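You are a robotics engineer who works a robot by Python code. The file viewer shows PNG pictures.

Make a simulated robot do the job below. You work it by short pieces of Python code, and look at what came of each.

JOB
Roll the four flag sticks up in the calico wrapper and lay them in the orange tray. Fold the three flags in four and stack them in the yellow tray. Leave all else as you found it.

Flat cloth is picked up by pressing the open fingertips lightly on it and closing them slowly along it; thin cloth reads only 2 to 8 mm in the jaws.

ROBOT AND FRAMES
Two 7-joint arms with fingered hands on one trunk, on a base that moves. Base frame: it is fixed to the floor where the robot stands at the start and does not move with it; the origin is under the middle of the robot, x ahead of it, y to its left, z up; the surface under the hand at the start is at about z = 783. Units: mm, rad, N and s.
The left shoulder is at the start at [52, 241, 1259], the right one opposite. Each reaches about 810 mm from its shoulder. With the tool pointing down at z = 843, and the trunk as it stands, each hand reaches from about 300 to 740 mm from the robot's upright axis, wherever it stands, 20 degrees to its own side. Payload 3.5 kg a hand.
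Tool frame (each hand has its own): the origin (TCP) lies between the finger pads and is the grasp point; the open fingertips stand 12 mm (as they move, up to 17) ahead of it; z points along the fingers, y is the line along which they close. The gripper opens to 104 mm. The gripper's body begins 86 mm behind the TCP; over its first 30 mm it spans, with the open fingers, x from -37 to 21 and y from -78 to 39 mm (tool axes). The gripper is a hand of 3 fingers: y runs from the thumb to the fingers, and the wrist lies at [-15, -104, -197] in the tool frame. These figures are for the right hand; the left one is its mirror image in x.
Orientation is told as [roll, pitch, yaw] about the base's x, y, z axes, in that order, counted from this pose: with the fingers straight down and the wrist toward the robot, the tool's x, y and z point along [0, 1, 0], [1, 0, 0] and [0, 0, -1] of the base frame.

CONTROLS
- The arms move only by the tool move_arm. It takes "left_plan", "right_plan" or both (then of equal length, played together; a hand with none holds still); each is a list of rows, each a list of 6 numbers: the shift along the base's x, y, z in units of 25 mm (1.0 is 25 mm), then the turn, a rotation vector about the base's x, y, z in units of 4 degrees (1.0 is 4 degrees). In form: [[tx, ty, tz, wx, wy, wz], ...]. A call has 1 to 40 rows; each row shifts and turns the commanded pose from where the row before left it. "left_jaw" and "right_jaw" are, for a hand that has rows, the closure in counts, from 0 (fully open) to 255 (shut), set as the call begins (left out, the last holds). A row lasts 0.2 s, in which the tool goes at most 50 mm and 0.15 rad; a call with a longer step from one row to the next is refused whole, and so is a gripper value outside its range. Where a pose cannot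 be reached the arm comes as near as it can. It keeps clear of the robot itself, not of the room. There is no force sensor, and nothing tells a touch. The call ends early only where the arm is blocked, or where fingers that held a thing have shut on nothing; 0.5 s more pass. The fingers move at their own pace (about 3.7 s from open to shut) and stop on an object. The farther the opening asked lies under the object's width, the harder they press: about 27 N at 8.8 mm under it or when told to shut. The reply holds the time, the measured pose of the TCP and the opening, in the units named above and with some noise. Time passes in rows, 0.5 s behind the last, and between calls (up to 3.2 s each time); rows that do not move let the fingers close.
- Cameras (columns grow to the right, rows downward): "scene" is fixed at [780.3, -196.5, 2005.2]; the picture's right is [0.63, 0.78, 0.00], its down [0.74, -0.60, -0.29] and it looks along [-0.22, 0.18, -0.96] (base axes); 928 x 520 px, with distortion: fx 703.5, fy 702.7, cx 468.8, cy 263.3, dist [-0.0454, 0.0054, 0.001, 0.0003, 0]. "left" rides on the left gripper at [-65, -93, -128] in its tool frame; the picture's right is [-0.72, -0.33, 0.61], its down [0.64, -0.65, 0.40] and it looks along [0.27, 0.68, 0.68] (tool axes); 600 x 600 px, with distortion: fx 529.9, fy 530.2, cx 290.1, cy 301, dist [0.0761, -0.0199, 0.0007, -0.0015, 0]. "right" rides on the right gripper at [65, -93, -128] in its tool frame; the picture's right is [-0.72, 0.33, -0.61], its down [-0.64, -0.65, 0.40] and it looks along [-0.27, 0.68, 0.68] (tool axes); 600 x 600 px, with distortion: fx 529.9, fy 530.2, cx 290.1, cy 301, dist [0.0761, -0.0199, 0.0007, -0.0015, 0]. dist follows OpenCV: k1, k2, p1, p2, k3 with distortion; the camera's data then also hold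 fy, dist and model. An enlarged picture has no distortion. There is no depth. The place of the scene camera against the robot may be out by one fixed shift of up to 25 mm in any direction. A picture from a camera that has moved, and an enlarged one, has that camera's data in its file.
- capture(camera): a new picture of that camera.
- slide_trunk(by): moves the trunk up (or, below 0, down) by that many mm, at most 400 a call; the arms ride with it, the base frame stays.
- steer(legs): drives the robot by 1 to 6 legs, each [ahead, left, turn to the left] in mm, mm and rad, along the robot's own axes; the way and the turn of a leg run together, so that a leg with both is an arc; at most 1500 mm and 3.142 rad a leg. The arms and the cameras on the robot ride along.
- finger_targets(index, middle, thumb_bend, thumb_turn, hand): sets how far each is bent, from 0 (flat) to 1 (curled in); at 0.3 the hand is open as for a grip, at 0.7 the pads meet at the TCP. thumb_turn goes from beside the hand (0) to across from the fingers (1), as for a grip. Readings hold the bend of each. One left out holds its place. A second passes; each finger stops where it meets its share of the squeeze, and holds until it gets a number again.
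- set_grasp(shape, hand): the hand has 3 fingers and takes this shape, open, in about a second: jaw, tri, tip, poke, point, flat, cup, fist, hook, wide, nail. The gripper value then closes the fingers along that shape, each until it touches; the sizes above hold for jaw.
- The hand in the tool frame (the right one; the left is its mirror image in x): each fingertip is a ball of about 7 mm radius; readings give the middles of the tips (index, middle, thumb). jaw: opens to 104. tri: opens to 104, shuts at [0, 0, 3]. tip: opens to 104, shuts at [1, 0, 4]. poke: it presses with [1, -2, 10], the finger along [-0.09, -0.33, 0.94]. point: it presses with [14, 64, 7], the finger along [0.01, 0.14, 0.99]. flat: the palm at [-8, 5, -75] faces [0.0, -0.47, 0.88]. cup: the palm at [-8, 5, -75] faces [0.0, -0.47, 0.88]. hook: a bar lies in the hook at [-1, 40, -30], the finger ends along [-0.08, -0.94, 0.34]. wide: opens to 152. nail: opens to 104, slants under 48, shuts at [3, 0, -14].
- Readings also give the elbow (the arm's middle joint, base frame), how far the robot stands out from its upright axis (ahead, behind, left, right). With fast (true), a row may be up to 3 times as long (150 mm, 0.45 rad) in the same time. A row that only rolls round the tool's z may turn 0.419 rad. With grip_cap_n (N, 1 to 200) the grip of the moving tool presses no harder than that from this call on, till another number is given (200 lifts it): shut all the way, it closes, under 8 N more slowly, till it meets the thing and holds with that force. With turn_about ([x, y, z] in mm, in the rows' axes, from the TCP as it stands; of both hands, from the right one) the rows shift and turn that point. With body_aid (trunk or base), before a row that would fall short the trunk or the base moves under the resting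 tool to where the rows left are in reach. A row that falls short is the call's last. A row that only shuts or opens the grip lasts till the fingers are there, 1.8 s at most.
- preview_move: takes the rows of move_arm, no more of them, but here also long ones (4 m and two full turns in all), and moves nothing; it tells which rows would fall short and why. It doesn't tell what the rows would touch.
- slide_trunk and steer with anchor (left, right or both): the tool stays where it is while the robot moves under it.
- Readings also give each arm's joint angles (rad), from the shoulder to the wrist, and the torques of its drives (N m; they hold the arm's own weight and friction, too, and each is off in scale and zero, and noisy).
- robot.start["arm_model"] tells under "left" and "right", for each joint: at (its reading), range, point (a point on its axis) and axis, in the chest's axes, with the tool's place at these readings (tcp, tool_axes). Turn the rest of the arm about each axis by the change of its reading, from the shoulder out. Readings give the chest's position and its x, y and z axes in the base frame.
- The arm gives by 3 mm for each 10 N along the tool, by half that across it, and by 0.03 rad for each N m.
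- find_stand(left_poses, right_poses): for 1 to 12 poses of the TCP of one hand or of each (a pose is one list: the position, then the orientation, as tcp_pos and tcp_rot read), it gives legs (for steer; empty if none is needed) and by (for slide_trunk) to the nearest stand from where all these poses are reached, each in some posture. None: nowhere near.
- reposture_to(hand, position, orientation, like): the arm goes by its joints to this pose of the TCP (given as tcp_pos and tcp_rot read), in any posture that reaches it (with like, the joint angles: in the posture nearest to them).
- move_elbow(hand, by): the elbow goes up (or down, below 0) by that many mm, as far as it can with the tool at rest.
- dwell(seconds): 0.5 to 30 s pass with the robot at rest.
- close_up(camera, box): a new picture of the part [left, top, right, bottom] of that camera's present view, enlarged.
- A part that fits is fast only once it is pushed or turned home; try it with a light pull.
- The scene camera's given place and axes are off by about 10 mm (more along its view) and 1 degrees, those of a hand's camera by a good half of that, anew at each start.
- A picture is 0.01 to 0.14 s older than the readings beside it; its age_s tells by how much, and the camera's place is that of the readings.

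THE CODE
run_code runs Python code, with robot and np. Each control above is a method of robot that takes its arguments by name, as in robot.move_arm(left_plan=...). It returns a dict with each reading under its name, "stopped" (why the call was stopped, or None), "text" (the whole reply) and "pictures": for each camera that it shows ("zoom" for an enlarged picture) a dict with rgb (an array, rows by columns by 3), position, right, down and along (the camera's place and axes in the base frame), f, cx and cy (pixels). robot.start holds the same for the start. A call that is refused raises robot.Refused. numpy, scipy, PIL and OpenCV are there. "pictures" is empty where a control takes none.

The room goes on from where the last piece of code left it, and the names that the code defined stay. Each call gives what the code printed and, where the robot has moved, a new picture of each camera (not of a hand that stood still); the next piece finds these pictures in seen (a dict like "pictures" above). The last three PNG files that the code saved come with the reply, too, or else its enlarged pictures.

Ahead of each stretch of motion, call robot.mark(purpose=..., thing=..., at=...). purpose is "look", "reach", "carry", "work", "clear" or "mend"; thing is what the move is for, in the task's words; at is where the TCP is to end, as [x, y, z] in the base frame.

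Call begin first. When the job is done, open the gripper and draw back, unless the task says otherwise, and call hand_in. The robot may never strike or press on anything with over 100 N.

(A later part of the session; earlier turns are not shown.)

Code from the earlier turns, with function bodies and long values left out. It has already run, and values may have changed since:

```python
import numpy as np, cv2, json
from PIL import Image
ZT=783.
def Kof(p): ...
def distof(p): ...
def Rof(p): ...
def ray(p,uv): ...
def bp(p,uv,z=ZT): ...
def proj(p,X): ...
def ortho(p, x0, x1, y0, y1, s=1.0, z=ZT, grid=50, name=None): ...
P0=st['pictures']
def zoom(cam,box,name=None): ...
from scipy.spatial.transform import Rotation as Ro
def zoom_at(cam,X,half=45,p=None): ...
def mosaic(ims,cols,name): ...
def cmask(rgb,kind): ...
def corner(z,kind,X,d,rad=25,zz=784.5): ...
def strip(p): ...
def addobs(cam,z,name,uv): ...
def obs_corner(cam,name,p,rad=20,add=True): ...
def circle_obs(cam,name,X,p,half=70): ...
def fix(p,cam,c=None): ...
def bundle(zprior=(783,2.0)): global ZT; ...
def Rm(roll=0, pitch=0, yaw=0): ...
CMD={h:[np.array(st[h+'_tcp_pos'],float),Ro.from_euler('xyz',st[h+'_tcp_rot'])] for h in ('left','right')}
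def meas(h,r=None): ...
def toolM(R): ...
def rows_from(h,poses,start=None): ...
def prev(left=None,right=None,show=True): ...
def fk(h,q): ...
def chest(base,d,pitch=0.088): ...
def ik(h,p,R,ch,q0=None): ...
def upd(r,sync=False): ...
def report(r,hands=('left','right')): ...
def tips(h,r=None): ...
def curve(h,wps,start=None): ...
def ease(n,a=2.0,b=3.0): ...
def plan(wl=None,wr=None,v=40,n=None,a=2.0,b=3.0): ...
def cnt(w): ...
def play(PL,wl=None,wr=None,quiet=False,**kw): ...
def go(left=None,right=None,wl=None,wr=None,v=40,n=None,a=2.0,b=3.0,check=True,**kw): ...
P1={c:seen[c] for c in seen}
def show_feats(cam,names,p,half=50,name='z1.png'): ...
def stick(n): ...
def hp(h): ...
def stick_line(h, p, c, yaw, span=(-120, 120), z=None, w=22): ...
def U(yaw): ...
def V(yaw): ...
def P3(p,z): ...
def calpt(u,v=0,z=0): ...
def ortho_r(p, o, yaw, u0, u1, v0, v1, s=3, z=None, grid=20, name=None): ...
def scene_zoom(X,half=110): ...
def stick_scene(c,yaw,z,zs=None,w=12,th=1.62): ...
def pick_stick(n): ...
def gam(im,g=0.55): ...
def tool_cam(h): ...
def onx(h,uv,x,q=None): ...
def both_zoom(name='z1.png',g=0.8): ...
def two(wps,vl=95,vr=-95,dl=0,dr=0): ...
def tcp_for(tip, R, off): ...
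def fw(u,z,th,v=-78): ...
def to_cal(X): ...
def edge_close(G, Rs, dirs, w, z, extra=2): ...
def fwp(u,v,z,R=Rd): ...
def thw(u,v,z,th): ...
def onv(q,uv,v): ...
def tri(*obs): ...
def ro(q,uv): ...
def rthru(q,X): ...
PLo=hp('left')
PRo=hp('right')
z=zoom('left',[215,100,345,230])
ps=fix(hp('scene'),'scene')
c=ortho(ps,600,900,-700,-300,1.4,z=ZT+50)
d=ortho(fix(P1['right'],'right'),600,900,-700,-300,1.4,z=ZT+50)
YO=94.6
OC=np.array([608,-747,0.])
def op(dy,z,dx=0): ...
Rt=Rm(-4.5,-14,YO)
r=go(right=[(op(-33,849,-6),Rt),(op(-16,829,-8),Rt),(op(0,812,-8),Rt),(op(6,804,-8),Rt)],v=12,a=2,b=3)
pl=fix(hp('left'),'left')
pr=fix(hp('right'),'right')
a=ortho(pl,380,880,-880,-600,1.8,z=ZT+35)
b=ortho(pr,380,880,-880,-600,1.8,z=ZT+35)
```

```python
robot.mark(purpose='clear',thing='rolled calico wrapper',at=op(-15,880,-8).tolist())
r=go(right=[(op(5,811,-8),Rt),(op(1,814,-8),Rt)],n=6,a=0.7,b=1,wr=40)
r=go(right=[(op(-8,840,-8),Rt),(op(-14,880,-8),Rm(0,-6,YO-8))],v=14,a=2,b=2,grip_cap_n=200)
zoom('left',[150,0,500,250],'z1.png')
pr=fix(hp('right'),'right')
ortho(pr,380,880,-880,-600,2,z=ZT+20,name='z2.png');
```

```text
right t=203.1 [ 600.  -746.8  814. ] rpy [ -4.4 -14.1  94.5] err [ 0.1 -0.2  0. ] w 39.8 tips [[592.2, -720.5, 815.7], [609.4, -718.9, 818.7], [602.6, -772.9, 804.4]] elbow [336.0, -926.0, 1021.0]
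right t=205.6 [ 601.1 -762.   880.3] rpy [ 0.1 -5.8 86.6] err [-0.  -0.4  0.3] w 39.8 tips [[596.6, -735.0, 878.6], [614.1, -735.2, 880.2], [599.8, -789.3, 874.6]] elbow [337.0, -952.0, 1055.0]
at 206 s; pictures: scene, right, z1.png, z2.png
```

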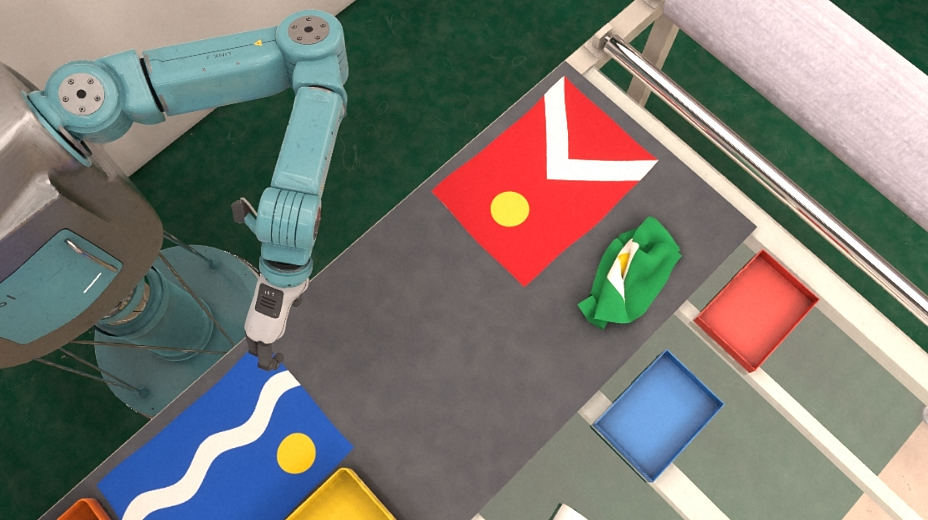

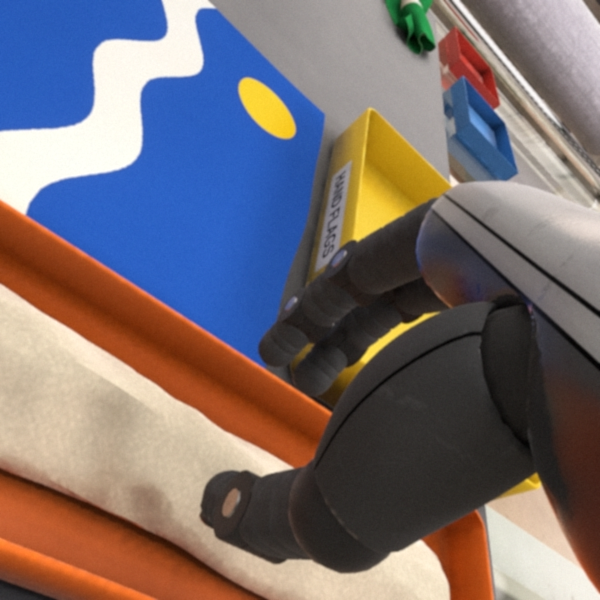

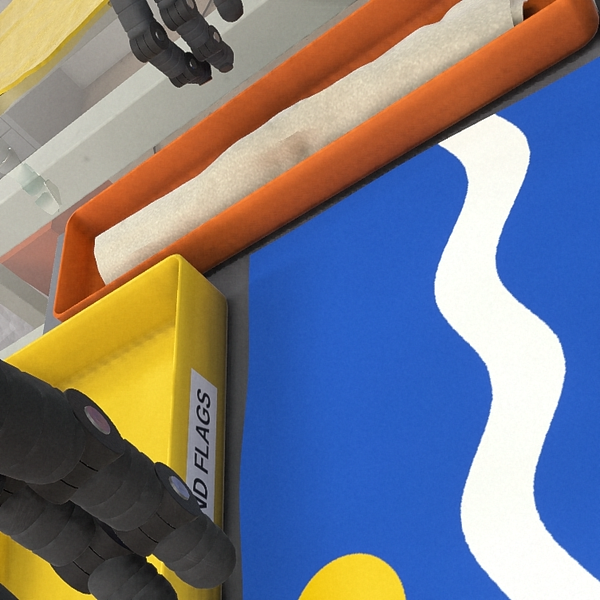

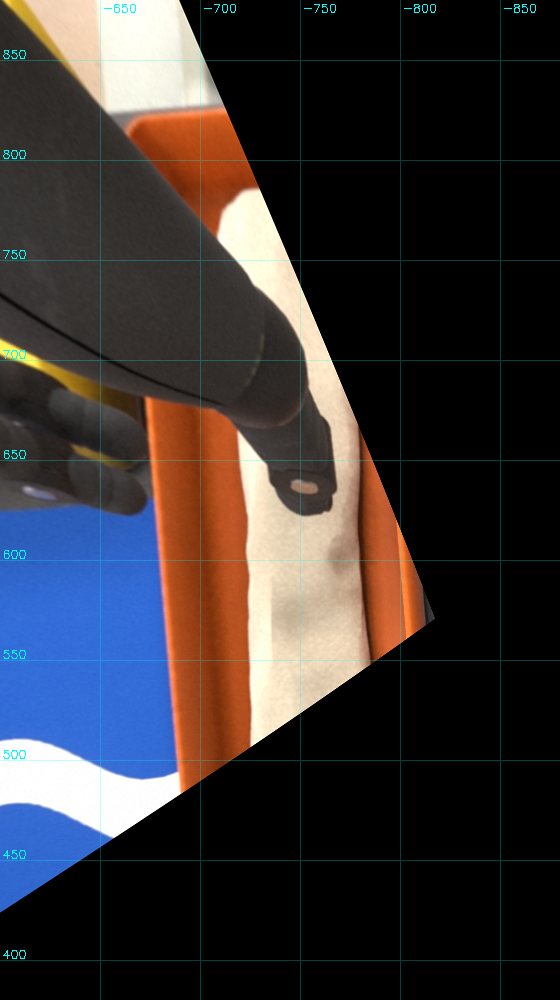

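```python
class Fr:
    def __init__(s,c,yaw): s.c=np.array([c[0],c[1],0.]); s.y=yaw
    def __call__(s,u,v,z): return P3(s.c+U(s.y)*u+V(s.y)*v,z)
    def inv(s,X):
        d=np.array(X,float)-s.c; return np.stack([d@U(s.y),d@V(s.y),d[...,2]],-1)
    def side(s,h,lean=0,pitch=-0.3):  # pinch along v; lean>0 tips the hand's top toward +v
        return Ro.from_rotvec(-np.radians(lean)*U(s.y))*Rm(0,pitch,s.y+(-90 if h=='left' else 90))
    def view(s,p,u0,u1,v0,v1,sc=2.5,z=None,name=None): return ortho_r(p,s.c,s.y,u0,u1,v0,v1,sc,z,20,name)
FB=Fr((504,-506.7),4.3)
zs=scene_zoom(FB(0,0,785),135)
a=FB.view(fix(P0['scene'],'scene'),-150,150,-200,200,2); b=FB.view(fix(hp('left'),'left'),-150,150,-200,200,2)
mosaic([a,b],2,'z1.png')
Lw=[(FB(-95,1.5,815),FB.side('left')),(FB(-95,1.5,793),FB.side('left')),(FB(-97,0,960),FB.side('left')),(FB(-97,80,870),FB.side('left',25)),(FB(-97,165,802),FB.side('left',35)),(FB(-97,215,812),FB.side('left',35))]
Rw=[(FB(95,-1.5,815),FB.side('right')),(FB(95,-1.5,793),FB.side('right')),(FB(97,0,960),FB.side('right')),(FB(97,80,870),FB.side('right',25)),(FB(97,165,802),FB.side('right',35)),(FB(97,215,812),FB.side('right',35))]
r=prev(Lw,Rw)
```

```text
right hand would fall short: row 4, 5, 6 (row 4: joint 2 at its end (1 is at the shoulder); short by 27.0 mm and 0.105 rad; no clear posture reaches the last pose from here; it does with the base 141.0 mm ahead and 141.0 to the left; with body_aid the robot looks for a place from which the rows are in reach)
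left fingertips at the last pose, as now bent (base frame): [[388.0, -335.0, 832.0], [405.0, -334.0, 832.0], [389.0, -266.0, 785.0]]
right fingertips at the last pose, as now bent (base frame): [[577.0, -265.0, 793.0], [594.0, -264.0, 793.0], [586.0, -309.0, 825.0]]
at 206 s; pictures: scene, z1.png
```

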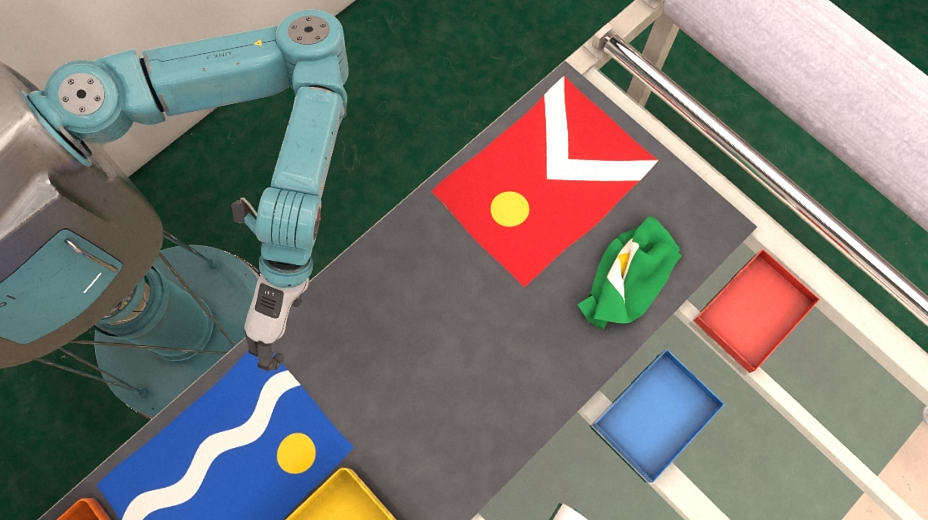

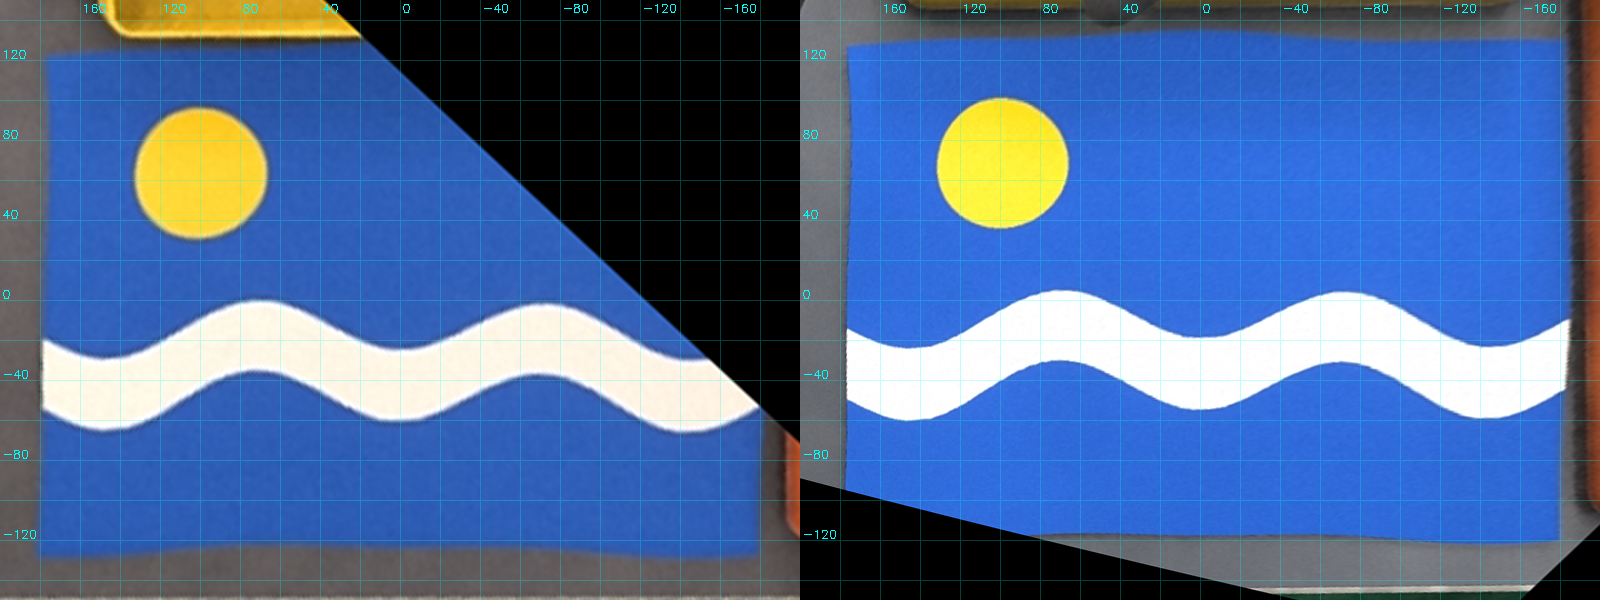

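```python
import inspect
p=robot.capture(camera='scene')
print(p['text'][:1500])
from PIL import Image
Image.fromarray(p['pictures']['scene']['rgb']).resize((1856,1040),Image.LANCZOS).save('scene.png')
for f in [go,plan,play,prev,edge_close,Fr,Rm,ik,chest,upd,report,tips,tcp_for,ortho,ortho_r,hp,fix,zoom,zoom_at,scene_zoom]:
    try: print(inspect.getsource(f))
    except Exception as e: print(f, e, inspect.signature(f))
```

```text
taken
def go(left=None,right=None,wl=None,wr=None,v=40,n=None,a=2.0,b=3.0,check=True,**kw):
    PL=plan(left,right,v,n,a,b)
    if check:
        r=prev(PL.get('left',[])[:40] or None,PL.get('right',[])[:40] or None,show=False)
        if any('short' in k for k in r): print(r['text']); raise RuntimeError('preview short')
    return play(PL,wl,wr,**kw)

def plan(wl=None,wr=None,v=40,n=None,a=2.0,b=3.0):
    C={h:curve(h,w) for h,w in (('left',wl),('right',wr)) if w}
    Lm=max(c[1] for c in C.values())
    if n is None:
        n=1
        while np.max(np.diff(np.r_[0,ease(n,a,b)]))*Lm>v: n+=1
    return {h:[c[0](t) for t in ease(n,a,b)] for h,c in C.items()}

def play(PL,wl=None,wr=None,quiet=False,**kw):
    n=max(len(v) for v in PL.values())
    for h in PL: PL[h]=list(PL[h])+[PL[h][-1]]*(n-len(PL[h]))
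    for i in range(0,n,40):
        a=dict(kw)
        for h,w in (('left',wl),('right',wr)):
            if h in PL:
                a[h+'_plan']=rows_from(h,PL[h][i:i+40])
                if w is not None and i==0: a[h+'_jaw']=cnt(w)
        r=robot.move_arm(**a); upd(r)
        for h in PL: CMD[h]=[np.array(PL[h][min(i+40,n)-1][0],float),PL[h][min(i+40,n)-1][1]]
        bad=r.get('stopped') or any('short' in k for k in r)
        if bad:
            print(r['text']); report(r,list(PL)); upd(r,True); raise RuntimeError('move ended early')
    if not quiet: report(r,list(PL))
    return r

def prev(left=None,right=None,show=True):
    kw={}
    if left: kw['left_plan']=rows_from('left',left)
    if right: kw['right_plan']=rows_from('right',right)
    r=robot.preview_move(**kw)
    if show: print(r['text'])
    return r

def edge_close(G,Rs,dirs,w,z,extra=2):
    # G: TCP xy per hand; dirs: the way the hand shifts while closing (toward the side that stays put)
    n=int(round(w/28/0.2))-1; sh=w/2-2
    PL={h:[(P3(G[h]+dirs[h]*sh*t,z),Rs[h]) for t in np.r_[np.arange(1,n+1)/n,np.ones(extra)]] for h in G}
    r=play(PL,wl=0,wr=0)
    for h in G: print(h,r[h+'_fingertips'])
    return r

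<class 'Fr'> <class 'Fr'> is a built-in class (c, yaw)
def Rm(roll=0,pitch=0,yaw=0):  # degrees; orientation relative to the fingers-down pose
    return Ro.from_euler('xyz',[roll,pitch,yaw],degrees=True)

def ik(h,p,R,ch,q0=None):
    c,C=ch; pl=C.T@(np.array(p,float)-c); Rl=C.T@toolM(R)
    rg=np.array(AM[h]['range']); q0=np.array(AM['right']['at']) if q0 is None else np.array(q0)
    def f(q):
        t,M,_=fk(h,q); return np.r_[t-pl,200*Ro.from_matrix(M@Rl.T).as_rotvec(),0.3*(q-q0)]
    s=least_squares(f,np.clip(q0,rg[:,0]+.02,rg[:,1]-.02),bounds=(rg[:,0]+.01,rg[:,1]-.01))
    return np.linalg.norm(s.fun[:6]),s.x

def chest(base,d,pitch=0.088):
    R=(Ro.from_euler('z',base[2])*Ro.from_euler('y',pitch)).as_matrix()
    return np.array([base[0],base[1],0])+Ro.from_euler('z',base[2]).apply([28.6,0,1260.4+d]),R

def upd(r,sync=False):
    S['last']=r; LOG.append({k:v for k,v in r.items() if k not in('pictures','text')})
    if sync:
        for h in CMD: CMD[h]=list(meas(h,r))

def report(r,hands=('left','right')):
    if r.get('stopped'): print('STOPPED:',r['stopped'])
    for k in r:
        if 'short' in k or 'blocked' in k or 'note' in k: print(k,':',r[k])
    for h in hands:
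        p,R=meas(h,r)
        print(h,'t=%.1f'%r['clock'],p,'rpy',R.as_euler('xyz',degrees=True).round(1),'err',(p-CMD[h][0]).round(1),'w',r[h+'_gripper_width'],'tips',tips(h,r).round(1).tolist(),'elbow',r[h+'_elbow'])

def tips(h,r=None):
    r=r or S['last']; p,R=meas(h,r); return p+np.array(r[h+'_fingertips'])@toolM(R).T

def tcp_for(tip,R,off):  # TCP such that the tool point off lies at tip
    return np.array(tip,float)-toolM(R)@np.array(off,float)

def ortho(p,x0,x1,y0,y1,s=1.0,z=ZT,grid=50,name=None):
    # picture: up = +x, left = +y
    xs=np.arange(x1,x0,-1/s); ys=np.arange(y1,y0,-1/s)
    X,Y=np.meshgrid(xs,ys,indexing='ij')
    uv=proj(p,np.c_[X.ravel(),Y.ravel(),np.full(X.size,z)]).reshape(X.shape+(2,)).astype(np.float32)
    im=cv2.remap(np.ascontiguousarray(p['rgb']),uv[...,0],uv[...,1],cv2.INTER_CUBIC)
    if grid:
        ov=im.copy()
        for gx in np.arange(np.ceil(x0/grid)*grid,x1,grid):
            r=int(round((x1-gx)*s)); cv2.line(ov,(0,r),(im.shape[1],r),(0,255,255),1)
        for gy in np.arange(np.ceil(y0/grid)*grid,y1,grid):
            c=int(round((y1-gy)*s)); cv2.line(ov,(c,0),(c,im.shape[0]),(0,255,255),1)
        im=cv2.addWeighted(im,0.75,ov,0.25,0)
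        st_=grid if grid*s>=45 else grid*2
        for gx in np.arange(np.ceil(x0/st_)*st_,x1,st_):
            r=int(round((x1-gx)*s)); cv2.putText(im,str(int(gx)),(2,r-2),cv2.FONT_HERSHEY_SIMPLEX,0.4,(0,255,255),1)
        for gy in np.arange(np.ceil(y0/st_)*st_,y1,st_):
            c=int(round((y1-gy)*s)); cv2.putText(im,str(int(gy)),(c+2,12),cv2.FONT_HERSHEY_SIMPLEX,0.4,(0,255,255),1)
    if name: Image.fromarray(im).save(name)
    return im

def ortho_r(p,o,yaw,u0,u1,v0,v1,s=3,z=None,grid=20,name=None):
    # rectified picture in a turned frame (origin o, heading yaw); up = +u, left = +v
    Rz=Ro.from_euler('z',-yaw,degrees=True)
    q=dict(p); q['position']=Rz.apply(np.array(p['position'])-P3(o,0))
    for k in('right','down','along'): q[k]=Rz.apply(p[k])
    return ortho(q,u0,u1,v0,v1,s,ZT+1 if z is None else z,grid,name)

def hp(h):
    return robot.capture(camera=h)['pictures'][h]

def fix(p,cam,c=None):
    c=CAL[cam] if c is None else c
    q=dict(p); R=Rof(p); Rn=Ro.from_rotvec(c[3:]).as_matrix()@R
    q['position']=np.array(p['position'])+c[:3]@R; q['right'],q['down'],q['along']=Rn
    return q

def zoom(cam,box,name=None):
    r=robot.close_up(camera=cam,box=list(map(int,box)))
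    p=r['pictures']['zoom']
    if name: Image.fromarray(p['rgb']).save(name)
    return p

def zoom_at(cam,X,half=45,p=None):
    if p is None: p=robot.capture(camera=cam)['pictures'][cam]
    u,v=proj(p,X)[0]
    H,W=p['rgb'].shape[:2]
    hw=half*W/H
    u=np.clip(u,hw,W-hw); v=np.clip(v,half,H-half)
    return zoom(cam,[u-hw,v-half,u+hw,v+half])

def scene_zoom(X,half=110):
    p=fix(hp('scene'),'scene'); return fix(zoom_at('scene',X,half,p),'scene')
at 206 s; pictures: scene.png
```

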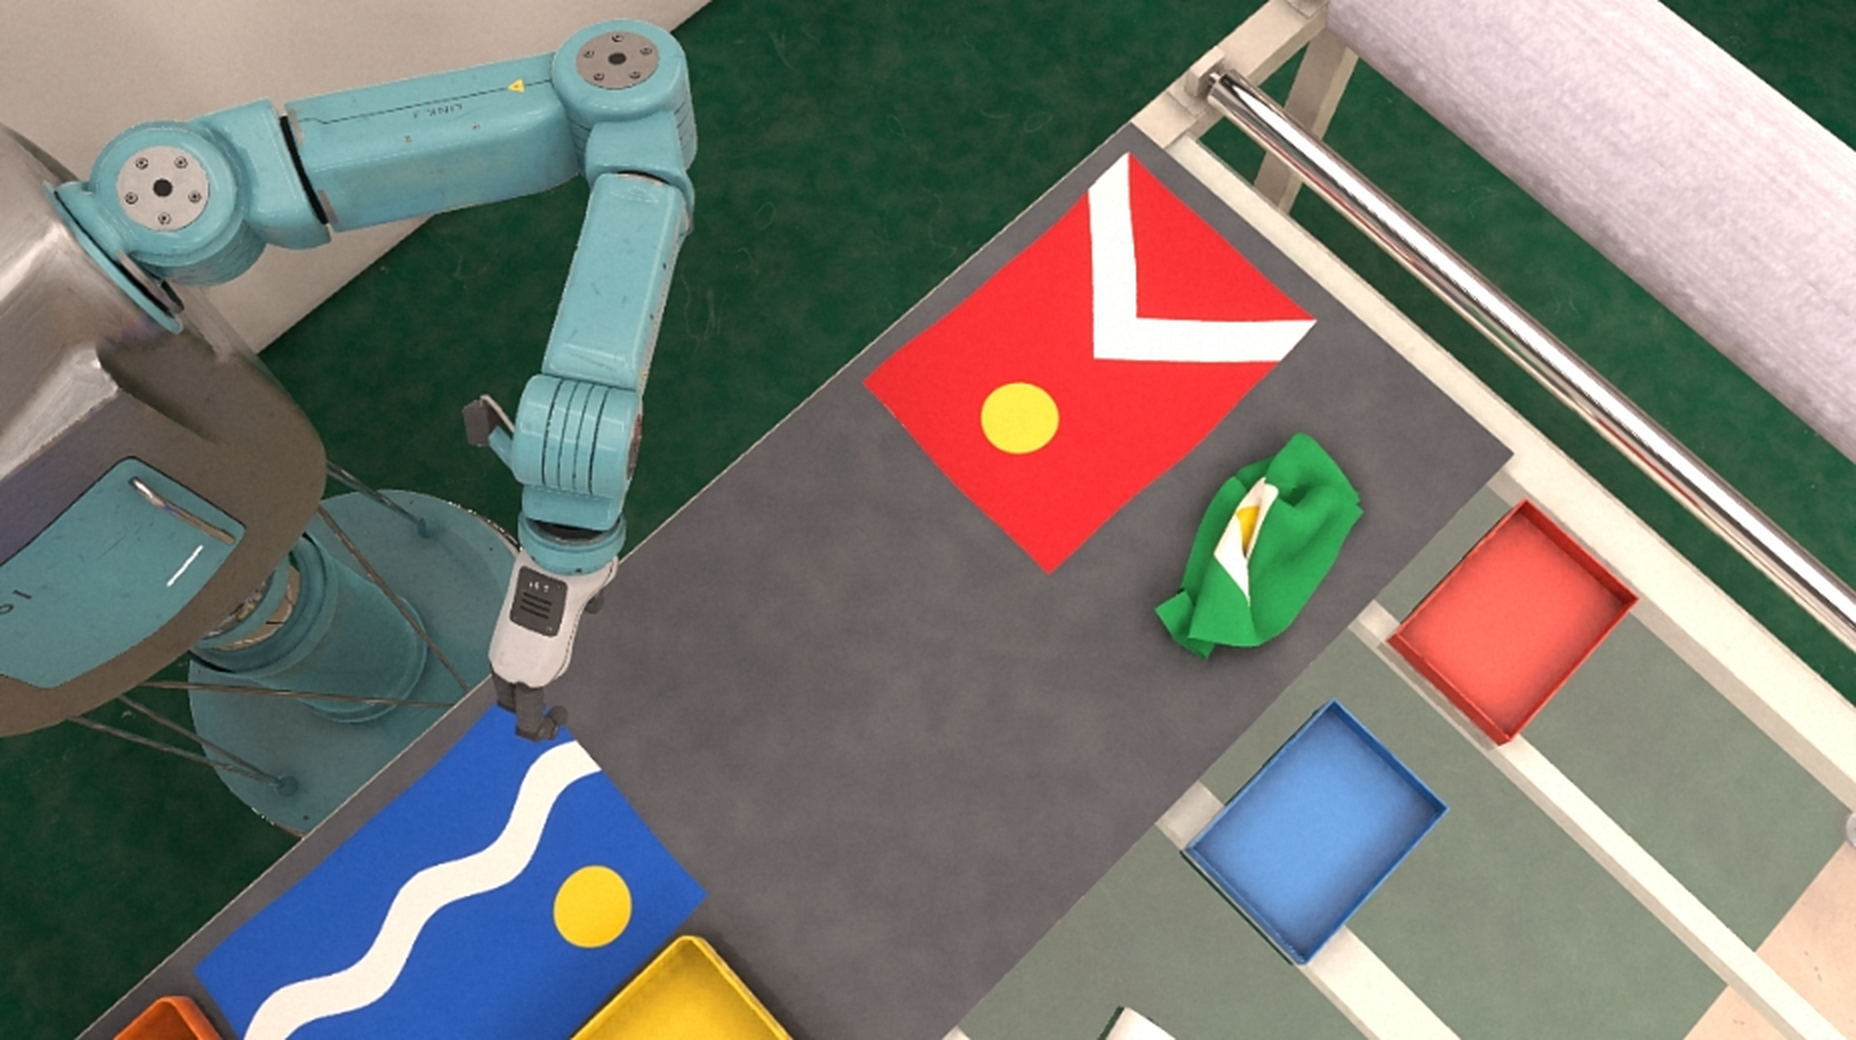

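```python
print(FB.side('right',20).as_euler('xyz',degrees=True), toolM(FB.side('right',20))[:,2])
UU={'right':95,'left':-95}
for ve,ln in [(50,20),(30,20),(30,12)]:
    W={h:[(FB(UU[h],0,830),FB.side(h,0)),(FB(UU[h],0,793.3),FB.side(h,0)),(FB(UU[h],-60,900),FB.side(h,0)),(FB(UU[h],-150,960),FB.side(h,0)),(FB(UU[h],-80,900),FB.side(h,ln*.6)),(FB(UU[h],ve,802),FB.side(h,ln)),(FB(UU[h],ve+60,800),FB.side(h,5))] for h in UU}
    r=prev(W['left'],W['right'],show=False); print(ve,ln,r['text'][:600]); print()
```

```text
[ 0.  19.7 94.3] [ 0.02527497 -0.33614638 -0.94147054]
50 20 right hand would fall short: row 6, 7 (row 6: the arm is stretched; short by 18.0 mm and 0.017 rad; the last pose is in reach with the trunk moved by -150.0 mm; with body_aid the robot looks for a place from which the rows are in reach)
left fingertips at the last pose, as now bent (base frame): [[398.0, -445.0, 800.0], [415.0, -444.0, 800.0], [398.0, -361.0, 793.0]]
right fingertips at the last pose, as now bent (base frame): [[582.0, -364.0, 794.0], [599.0, -362.0, 794.0], [592.0, -418.0, 799.0]]

30 20 right hand would fall short: row 6, 7 (row 6: the arm is stretched; short by 3.0 mm and 0.0 rad; the last pose is in reach with the trunk moved by -100.0 mm; with body_aid the robot looks for a place from which the rows are in reach)
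left fingertips at the last pose, as now bent (base frame): [[400.0, -465.0, 800.0], [417.0, -464.0, 800.0], [399.0, -381.0, 793.0]]
right fingertips at the last pose, as now bent (base frame): [[584.0, -383.0, 794.0], [601.0, -382.0, 794.0], [594.0, -438.0, 799.0]]

30 12 right hand would fall short: row 7 (row 7: the arm is stretched; short by 28.0 mm and 0.052 rad; the last pose is in reach with the trunk moved by -100.0 mm; with body_aid the robot looks for a place from which the rows are in reach)
left fingertips at the last pose, as now bent (base frame): [[400.0, -465.0, 800.0], [417.0, -464.0, 800.0], [399.0, -381.0, 793.0]]
right fingertips at the last pose, as now bent (base frame): [[584.0, -383.0, 794.0], [601.0, -382.0, 794.0], [594.0, -438.0, 799.0]]
at 206 s; pictures: scene
```

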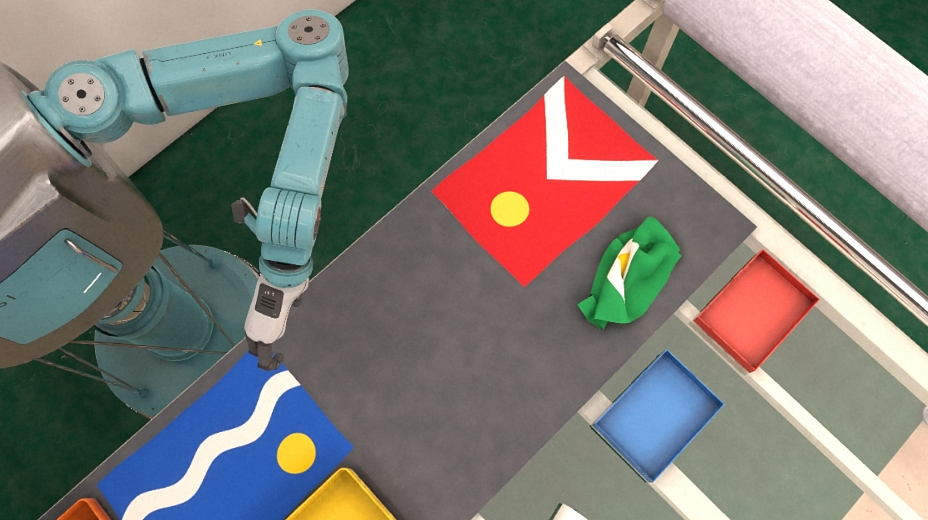

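```python
def shorttxt(r): 
    return ' | '.join(l[:230] for l in r['text'].split('\n') if 'short' in l or 'would' in l) or 'OK'
def prevs(W,sh):
    W2={h:[(p-np.r_[sh,0][:3] if len(sh)==2 else p-np.array(sh),R) for p,R in W[h]] for h in W}
    return shorttxt(prev(W2.get('left'),W2.get('right'),show=False))
ve,ln=40,20
W={h:[(FB(UU[h],0,830),FB.side(h,0)),(FB(UU[h],0,793.3),FB.side(h,0)),(FB(UU[h],-60,900),FB.side(h,0)),(FB(UU[h],-150,960),FB.side(h,0)),(FB(UU[h],-80,900),FB.side(h,ln*.6)),(FB(UU[h],ve,802),FB.side(h,ln)),(FB(UU[h],ve+60,800),FB.side(h,5)),(FB(UU[h],ve+70,860),FB.side(h,0))] for h in UU}
for sh in [(30,40),(30,70),(45,45),(45,70),(60,45),(60,80)]:
    print(sh,prevs(W,sh))
FY=Fr((741,-491),4.6)
def nat(F,h,th=0,toe=0):  # natural grip, th>0: top of hand leans toward the robot
    return Ro.from_rotvec(-np.radians(th)*V(F.y))*Rm(0,-0.3,F.y+(-toe if h=='left' else toe))
VV={'left':70,'right':-70}
for toe in (0,6,10):
  W2={h:[(FB(0,VV[h]*1.6,900),nat(FB,h,0,toe)),(FB(0,VV[h],830),nat(FB,h,0,toe)),(FB(0,VV[h],794),nat(FB,h,0,toe)),(FB(20,VV[h],950),nat(FB,h,0,toe)),(FY(70,VV[h],950),nat(FY,h,15,toe)),(FY(70,VV[h],885),nat(FY,h,15,toe)),(FY(-15,VV[h],805),nat(FY,h,20,toe)),(FY(-50,VV[h],805),nat(FY,h,0,toe))] for h in VV}
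  for sh in [(30,45),(45,60)]:
    print(toe,sh,prevs(W2,sh))
```

```text
(30, 40) OK
(30, 70) OK
(45, 45) OK
(45, 70) OK
(60, 45) OK
(60, 80) OK
0 (30, 45) OK
0 (45, 60) OK
6 (30, 45) OK
6 (45, 60) OK
10 (30, 45) OK
10 (45, 60) OK
at 206 s; pictures: scene
```

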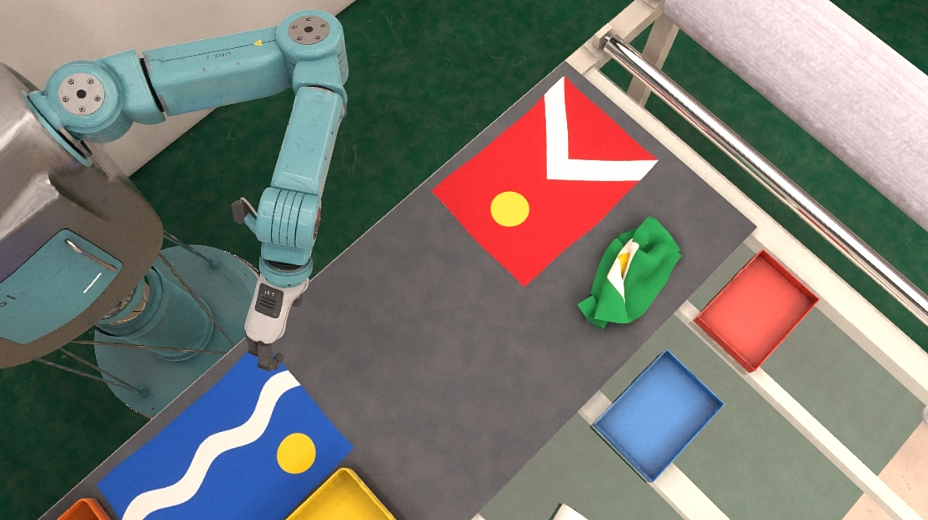

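```python
robot.mark(purpose='reach',thing='blue flag',at=FB(95,0,793.3).tolist())
r=robot.steer(legs=[[48,42,0.0]]); upd(r,True); print(r['text'][:200]); report(r)
print({k:r[k] for k in r if 'base' in k or 'chest' in k})
r=go(left=[(FB(-95,60,900),FB.side('left')),(FB(-95,0,825),FB.side('left'))],right=[(FB(110,-100,885),FB.side('right')),(FB(95,0,825),FB.side('right'))],wl=76,wr=76,v=45)
ims=[]
for h in('left','right'):
    p=fix(hp(h),h); ims.append(FB.view(p,-160,160,-220,220,sc=2))
ps=fix(hp('scene'),'scene'); ims.append(FB.view(ps,-160,160,-220,220,sc=2))
mosaic(ims,2,'m.png')
```

```text
clock: 206.9
left_tcp_pos: [492.1, -236.2, 1000.2]
left_tcp_rot: [0.002, 0.0, -1.042]
left_gripper_width: 67.2
left_shape: jaw
left_bend: [0.44, 0.44, 0.45, 0.99]
left_fingertips: [[-6.6, 40.8, 3.4], 
left t=206.9 [ 492.1 -236.2 1000.2] rpy [  0.1   0.  -59.7] err [0. 0. 0.] w 67.2 tips [[507.0, -274.8, 996.8], [522.6, -265.8, 996.3], [469.9, -199.2, 997.1]] elbow [238.0, 31.0, 1138.0]
right t=206.9 [ 646.7 -716.   879.6] rpy [ 0.1 -5.8 86.7] err [0. 0. 0.] w 39.8 tips [[642.1, -689.0, 877.9], [659.7, -689.1, 879.5], [645.4, -743.3, 873.9]] elbow [383.0, -907.0, 1055.0]
{'chest position': [130.1, -492.6, 1175.3], 'chest axes': [[0.9859, 0.0669, -0.1535], [-0.0678, 0.9977, -0.0003], [0.1532, 0.0107, 0.9881]]}
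left t=209.5 [ 409.5 -513.8  825. ] rpy [ -0.2  -0.4 -85.6] err [0.2 0.  0. ] w 73.0 tips [[406.5, -559.2, 821.0], [423.4, -558.0, 821.6], [405.8, -468.8, 821.8]] elbow [358.0, -134.0, 1005.0]
right t=209.5 [ 598.2 -499.6  824.8] rpy [ 0.1 -0.5 94.4] err [-0.5 -0.  -0.2] w 76.8 tips [[588.7, -455.2, 821.2], [605.0, -453.9, 821.6], [601.7, -545.6, 822.1]] elbow [419.0, -797.0, 1018.0]
at 210 s; pictures: scene, right, left, m.png
```

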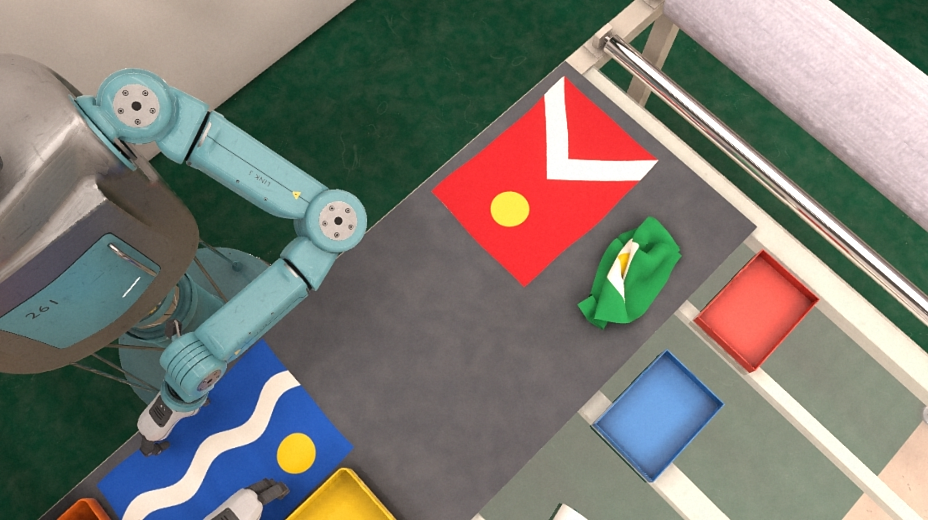

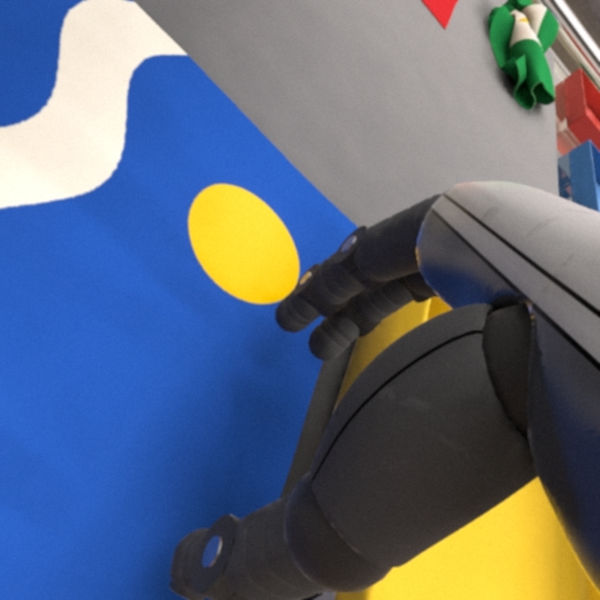

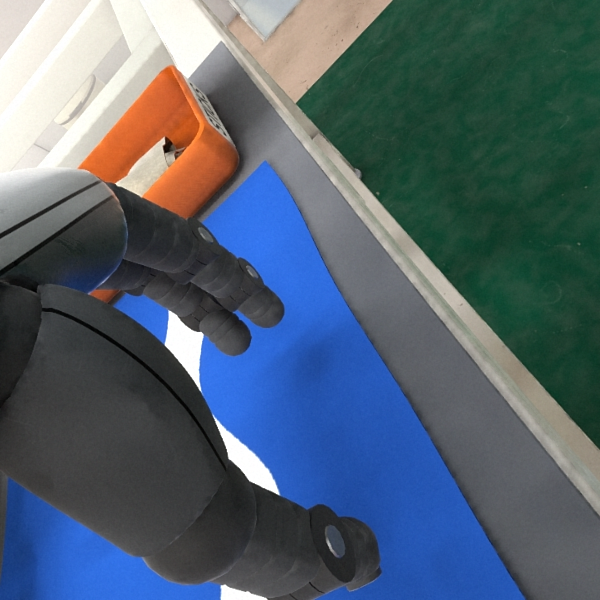

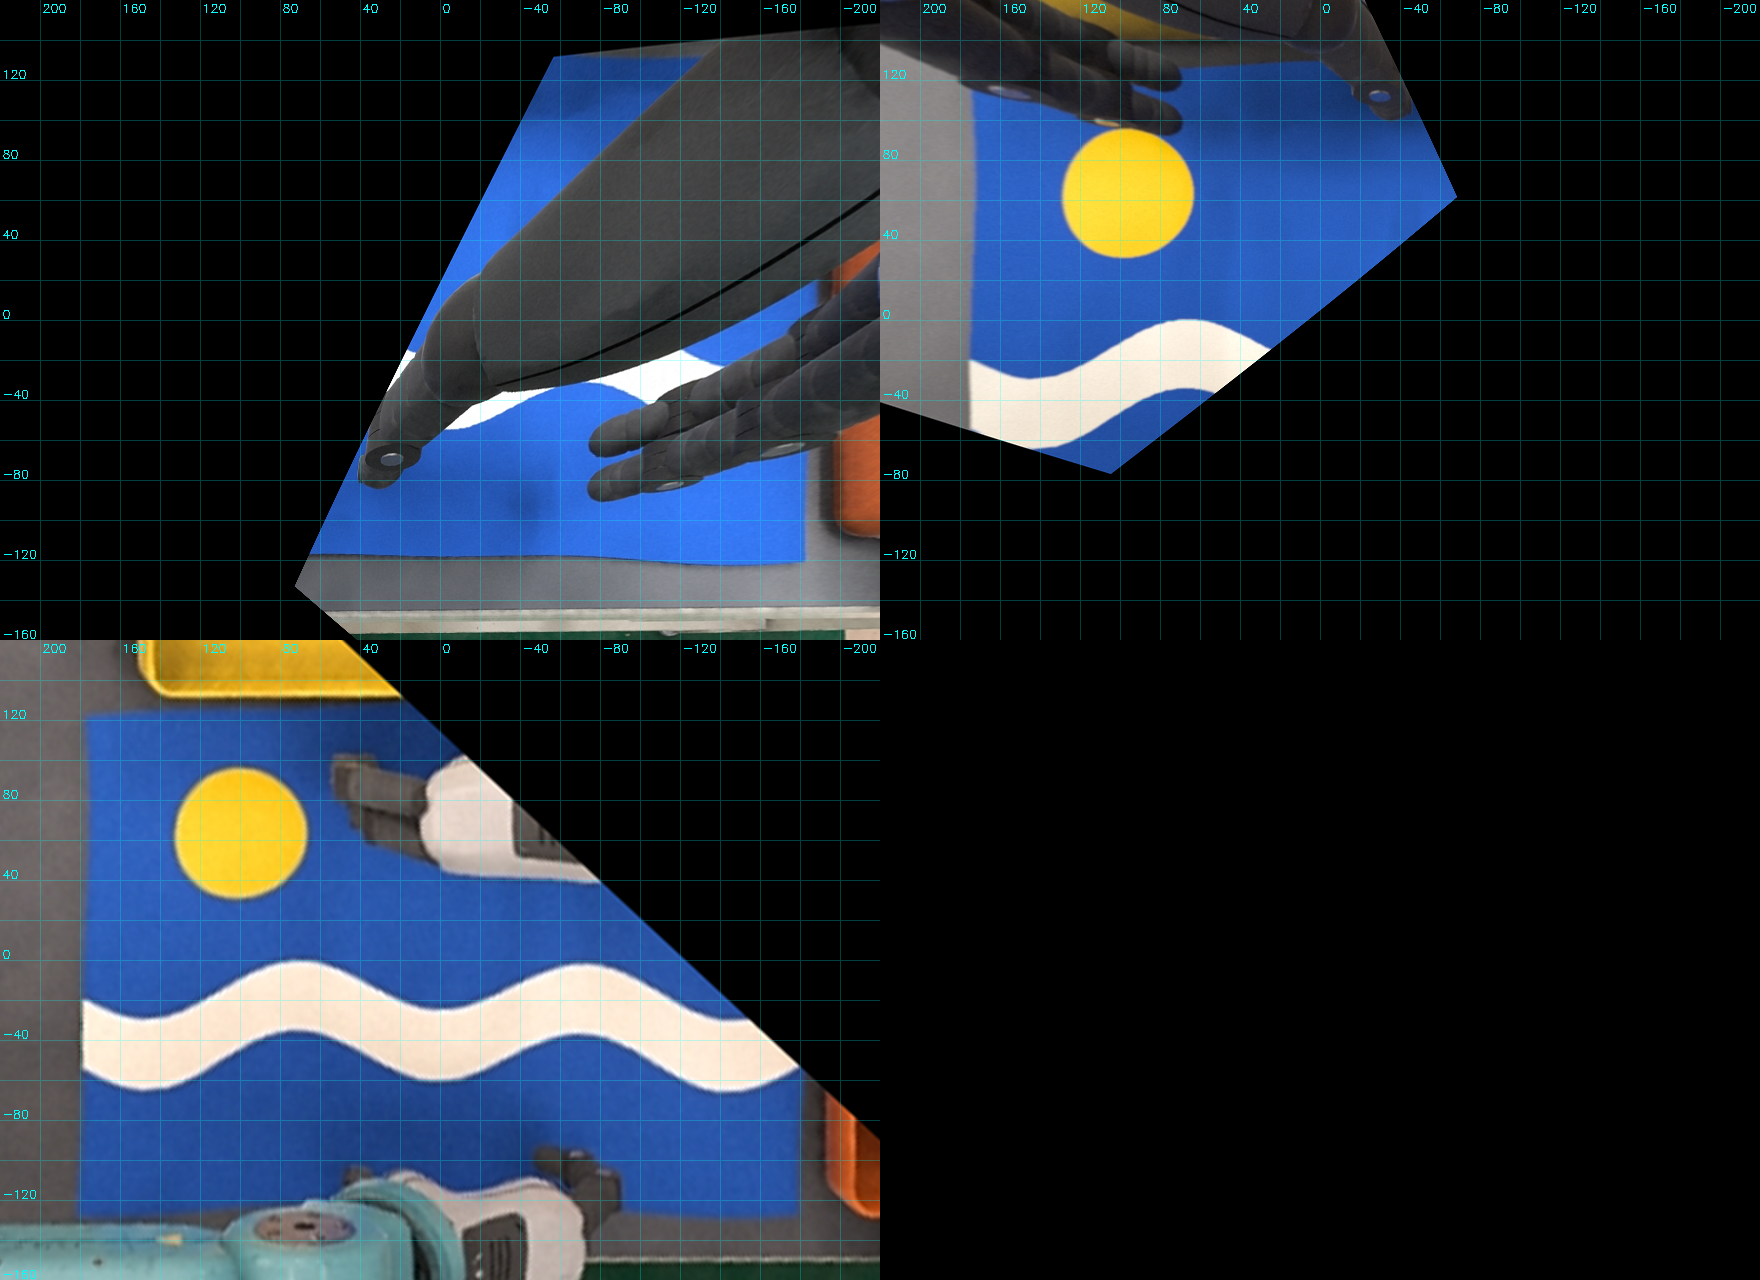

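```python
UU={'right':97,'left':-92}
r=go(left=[(FB(UU['left'],-2,793.6),FB.side('left',0,-0.2))],right=[(FB(UU['right'],-2,793.6),FB.side('right',0,0.0))],n=4)
def hold(n,hands=('left','right'),**kw):
    return play({h:[tuple(CMD[h])]*n for h in hands},**kw)
r=hold(13,wl=0,wr=0,grip_cap_n=12)
print(r['left_fingertips'],r['right_fingertips'])
ps=scene_zoom(FB(0,20,ZT),130); Image.fromarray(ps['rgb']).save('z.png')
```

```text
left t=210.8 [ 412.  -516.2  794.9] rpy [ -0.1  -0.4 -85.6] err [-0.4 -0.6  1.3] w 73.0 tips [[409.5, -560.0, 791.2], [426.2, -558.3, 792.5], [408.7, -470.6, 792.9]] elbow [350.0, -138.0, 993.0]
right t=210.8 [ 600.7 -501.5  794.3] rpy [-0.3 -0.3 94.4] err [-0.2 -0.1  0.7] w 76.8 tips [[591.3, -457.1, 790.5], [607.5, -455.8, 791.0], [604.2, -547.6, 791.8]] elbow [413.0, -790.0, 1007.0]
left t=217.2 [ 412.6 -516.3  795.9] rpy [  0.1  -0.5 -85.6] err [ 0.2 -0.7  2.3] w 1.2 tips [[407.7, -525.7, 793.4], [424.5, -518.5, 792.3], [412.9, -508.7, 792.6]] elbow [351.0, -138.0, 994.0]
right t=217.2 [ 599.1 -500.7  796.6] rpy [-0.1 -0.3 94.5] err [-1.8  0.7  3. ] w 0.0 tips [[596.7, -500.6, 793.3], [609.2, -500.4, 793.2], [601.1, -515.1, 793.1]] elbow [414.0, -791.0, 1008.0]
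[[-5.6, 9.0, 2.6], [11.7, 3.1, 3.7], [0.9, -7.6, 3.2]] [[2.4, 0.3, 3.3], [-10.1, -0.5, 3.4], [-0.9, -14.5, 3.4]]
at 217 s; pictures: scene, right, left, z.png
```

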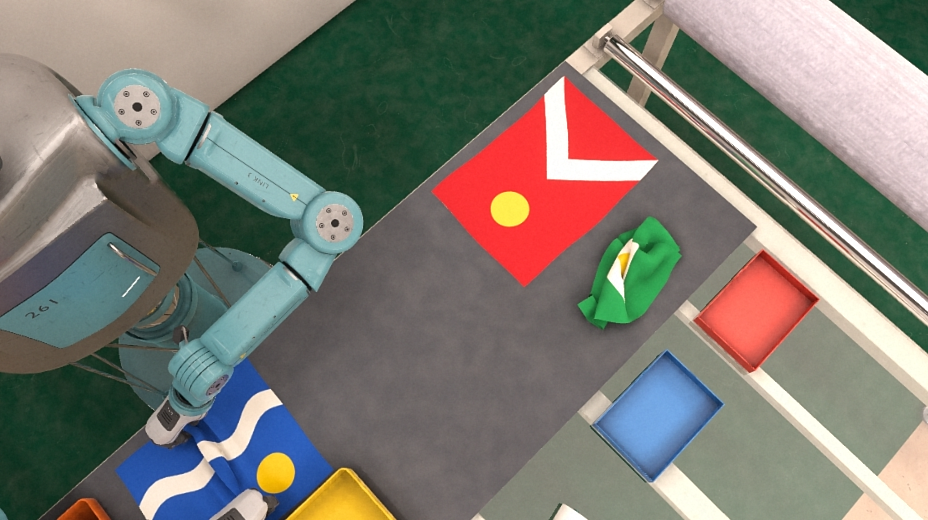

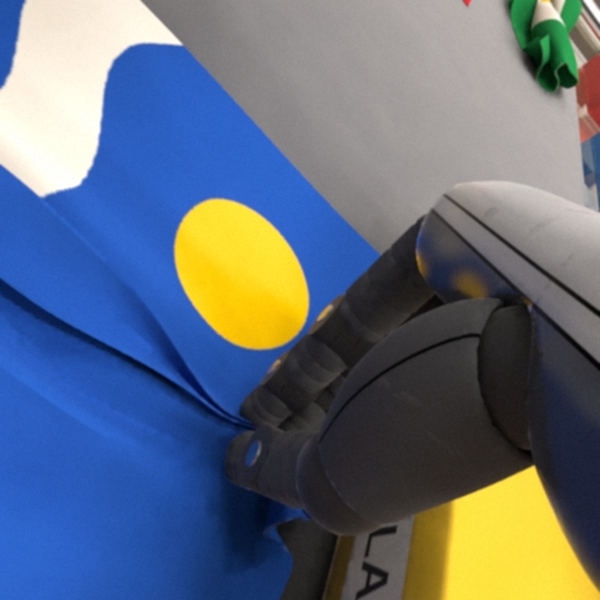

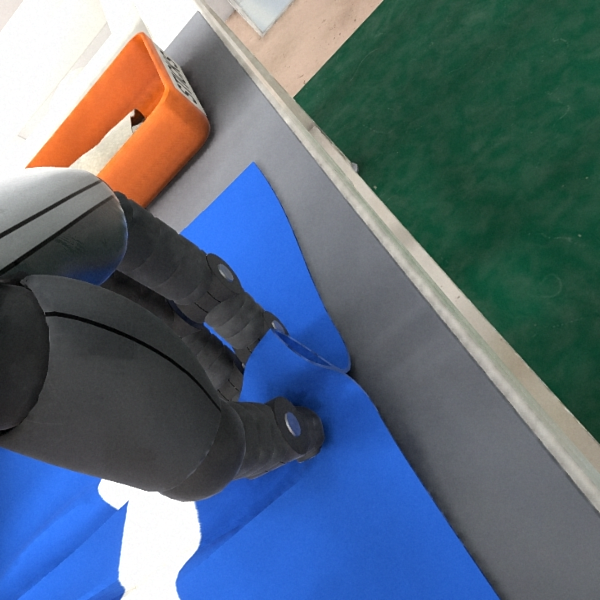

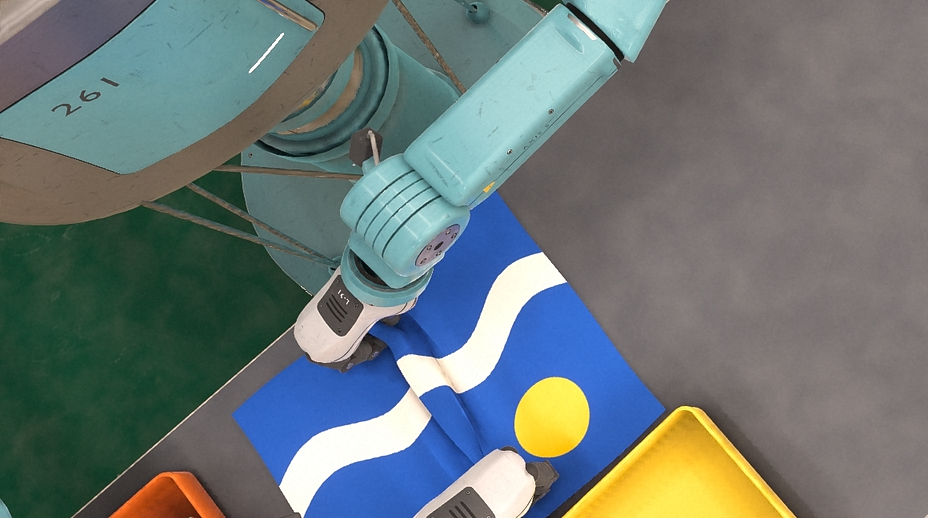

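```python
def views(F,u0,u1,v0,v1,sc=2,z=None,cams=('left','right','scene'),name='m.png',half=130):
    ims=[]
    for h in cams:
        p=fix(hp(h),h) if h!='scene' else scene_zoom(F((u0+u1)/2,(v0+v1)/2,ZT),half)
        ims.append(F.view(p,u0,u1,v0,v1,sc=sc,z=z))
    mosaic(ims,2,name)
views(FB,-160,160,-220,220)
```

```text
at 217 s; pictures: m.png
```

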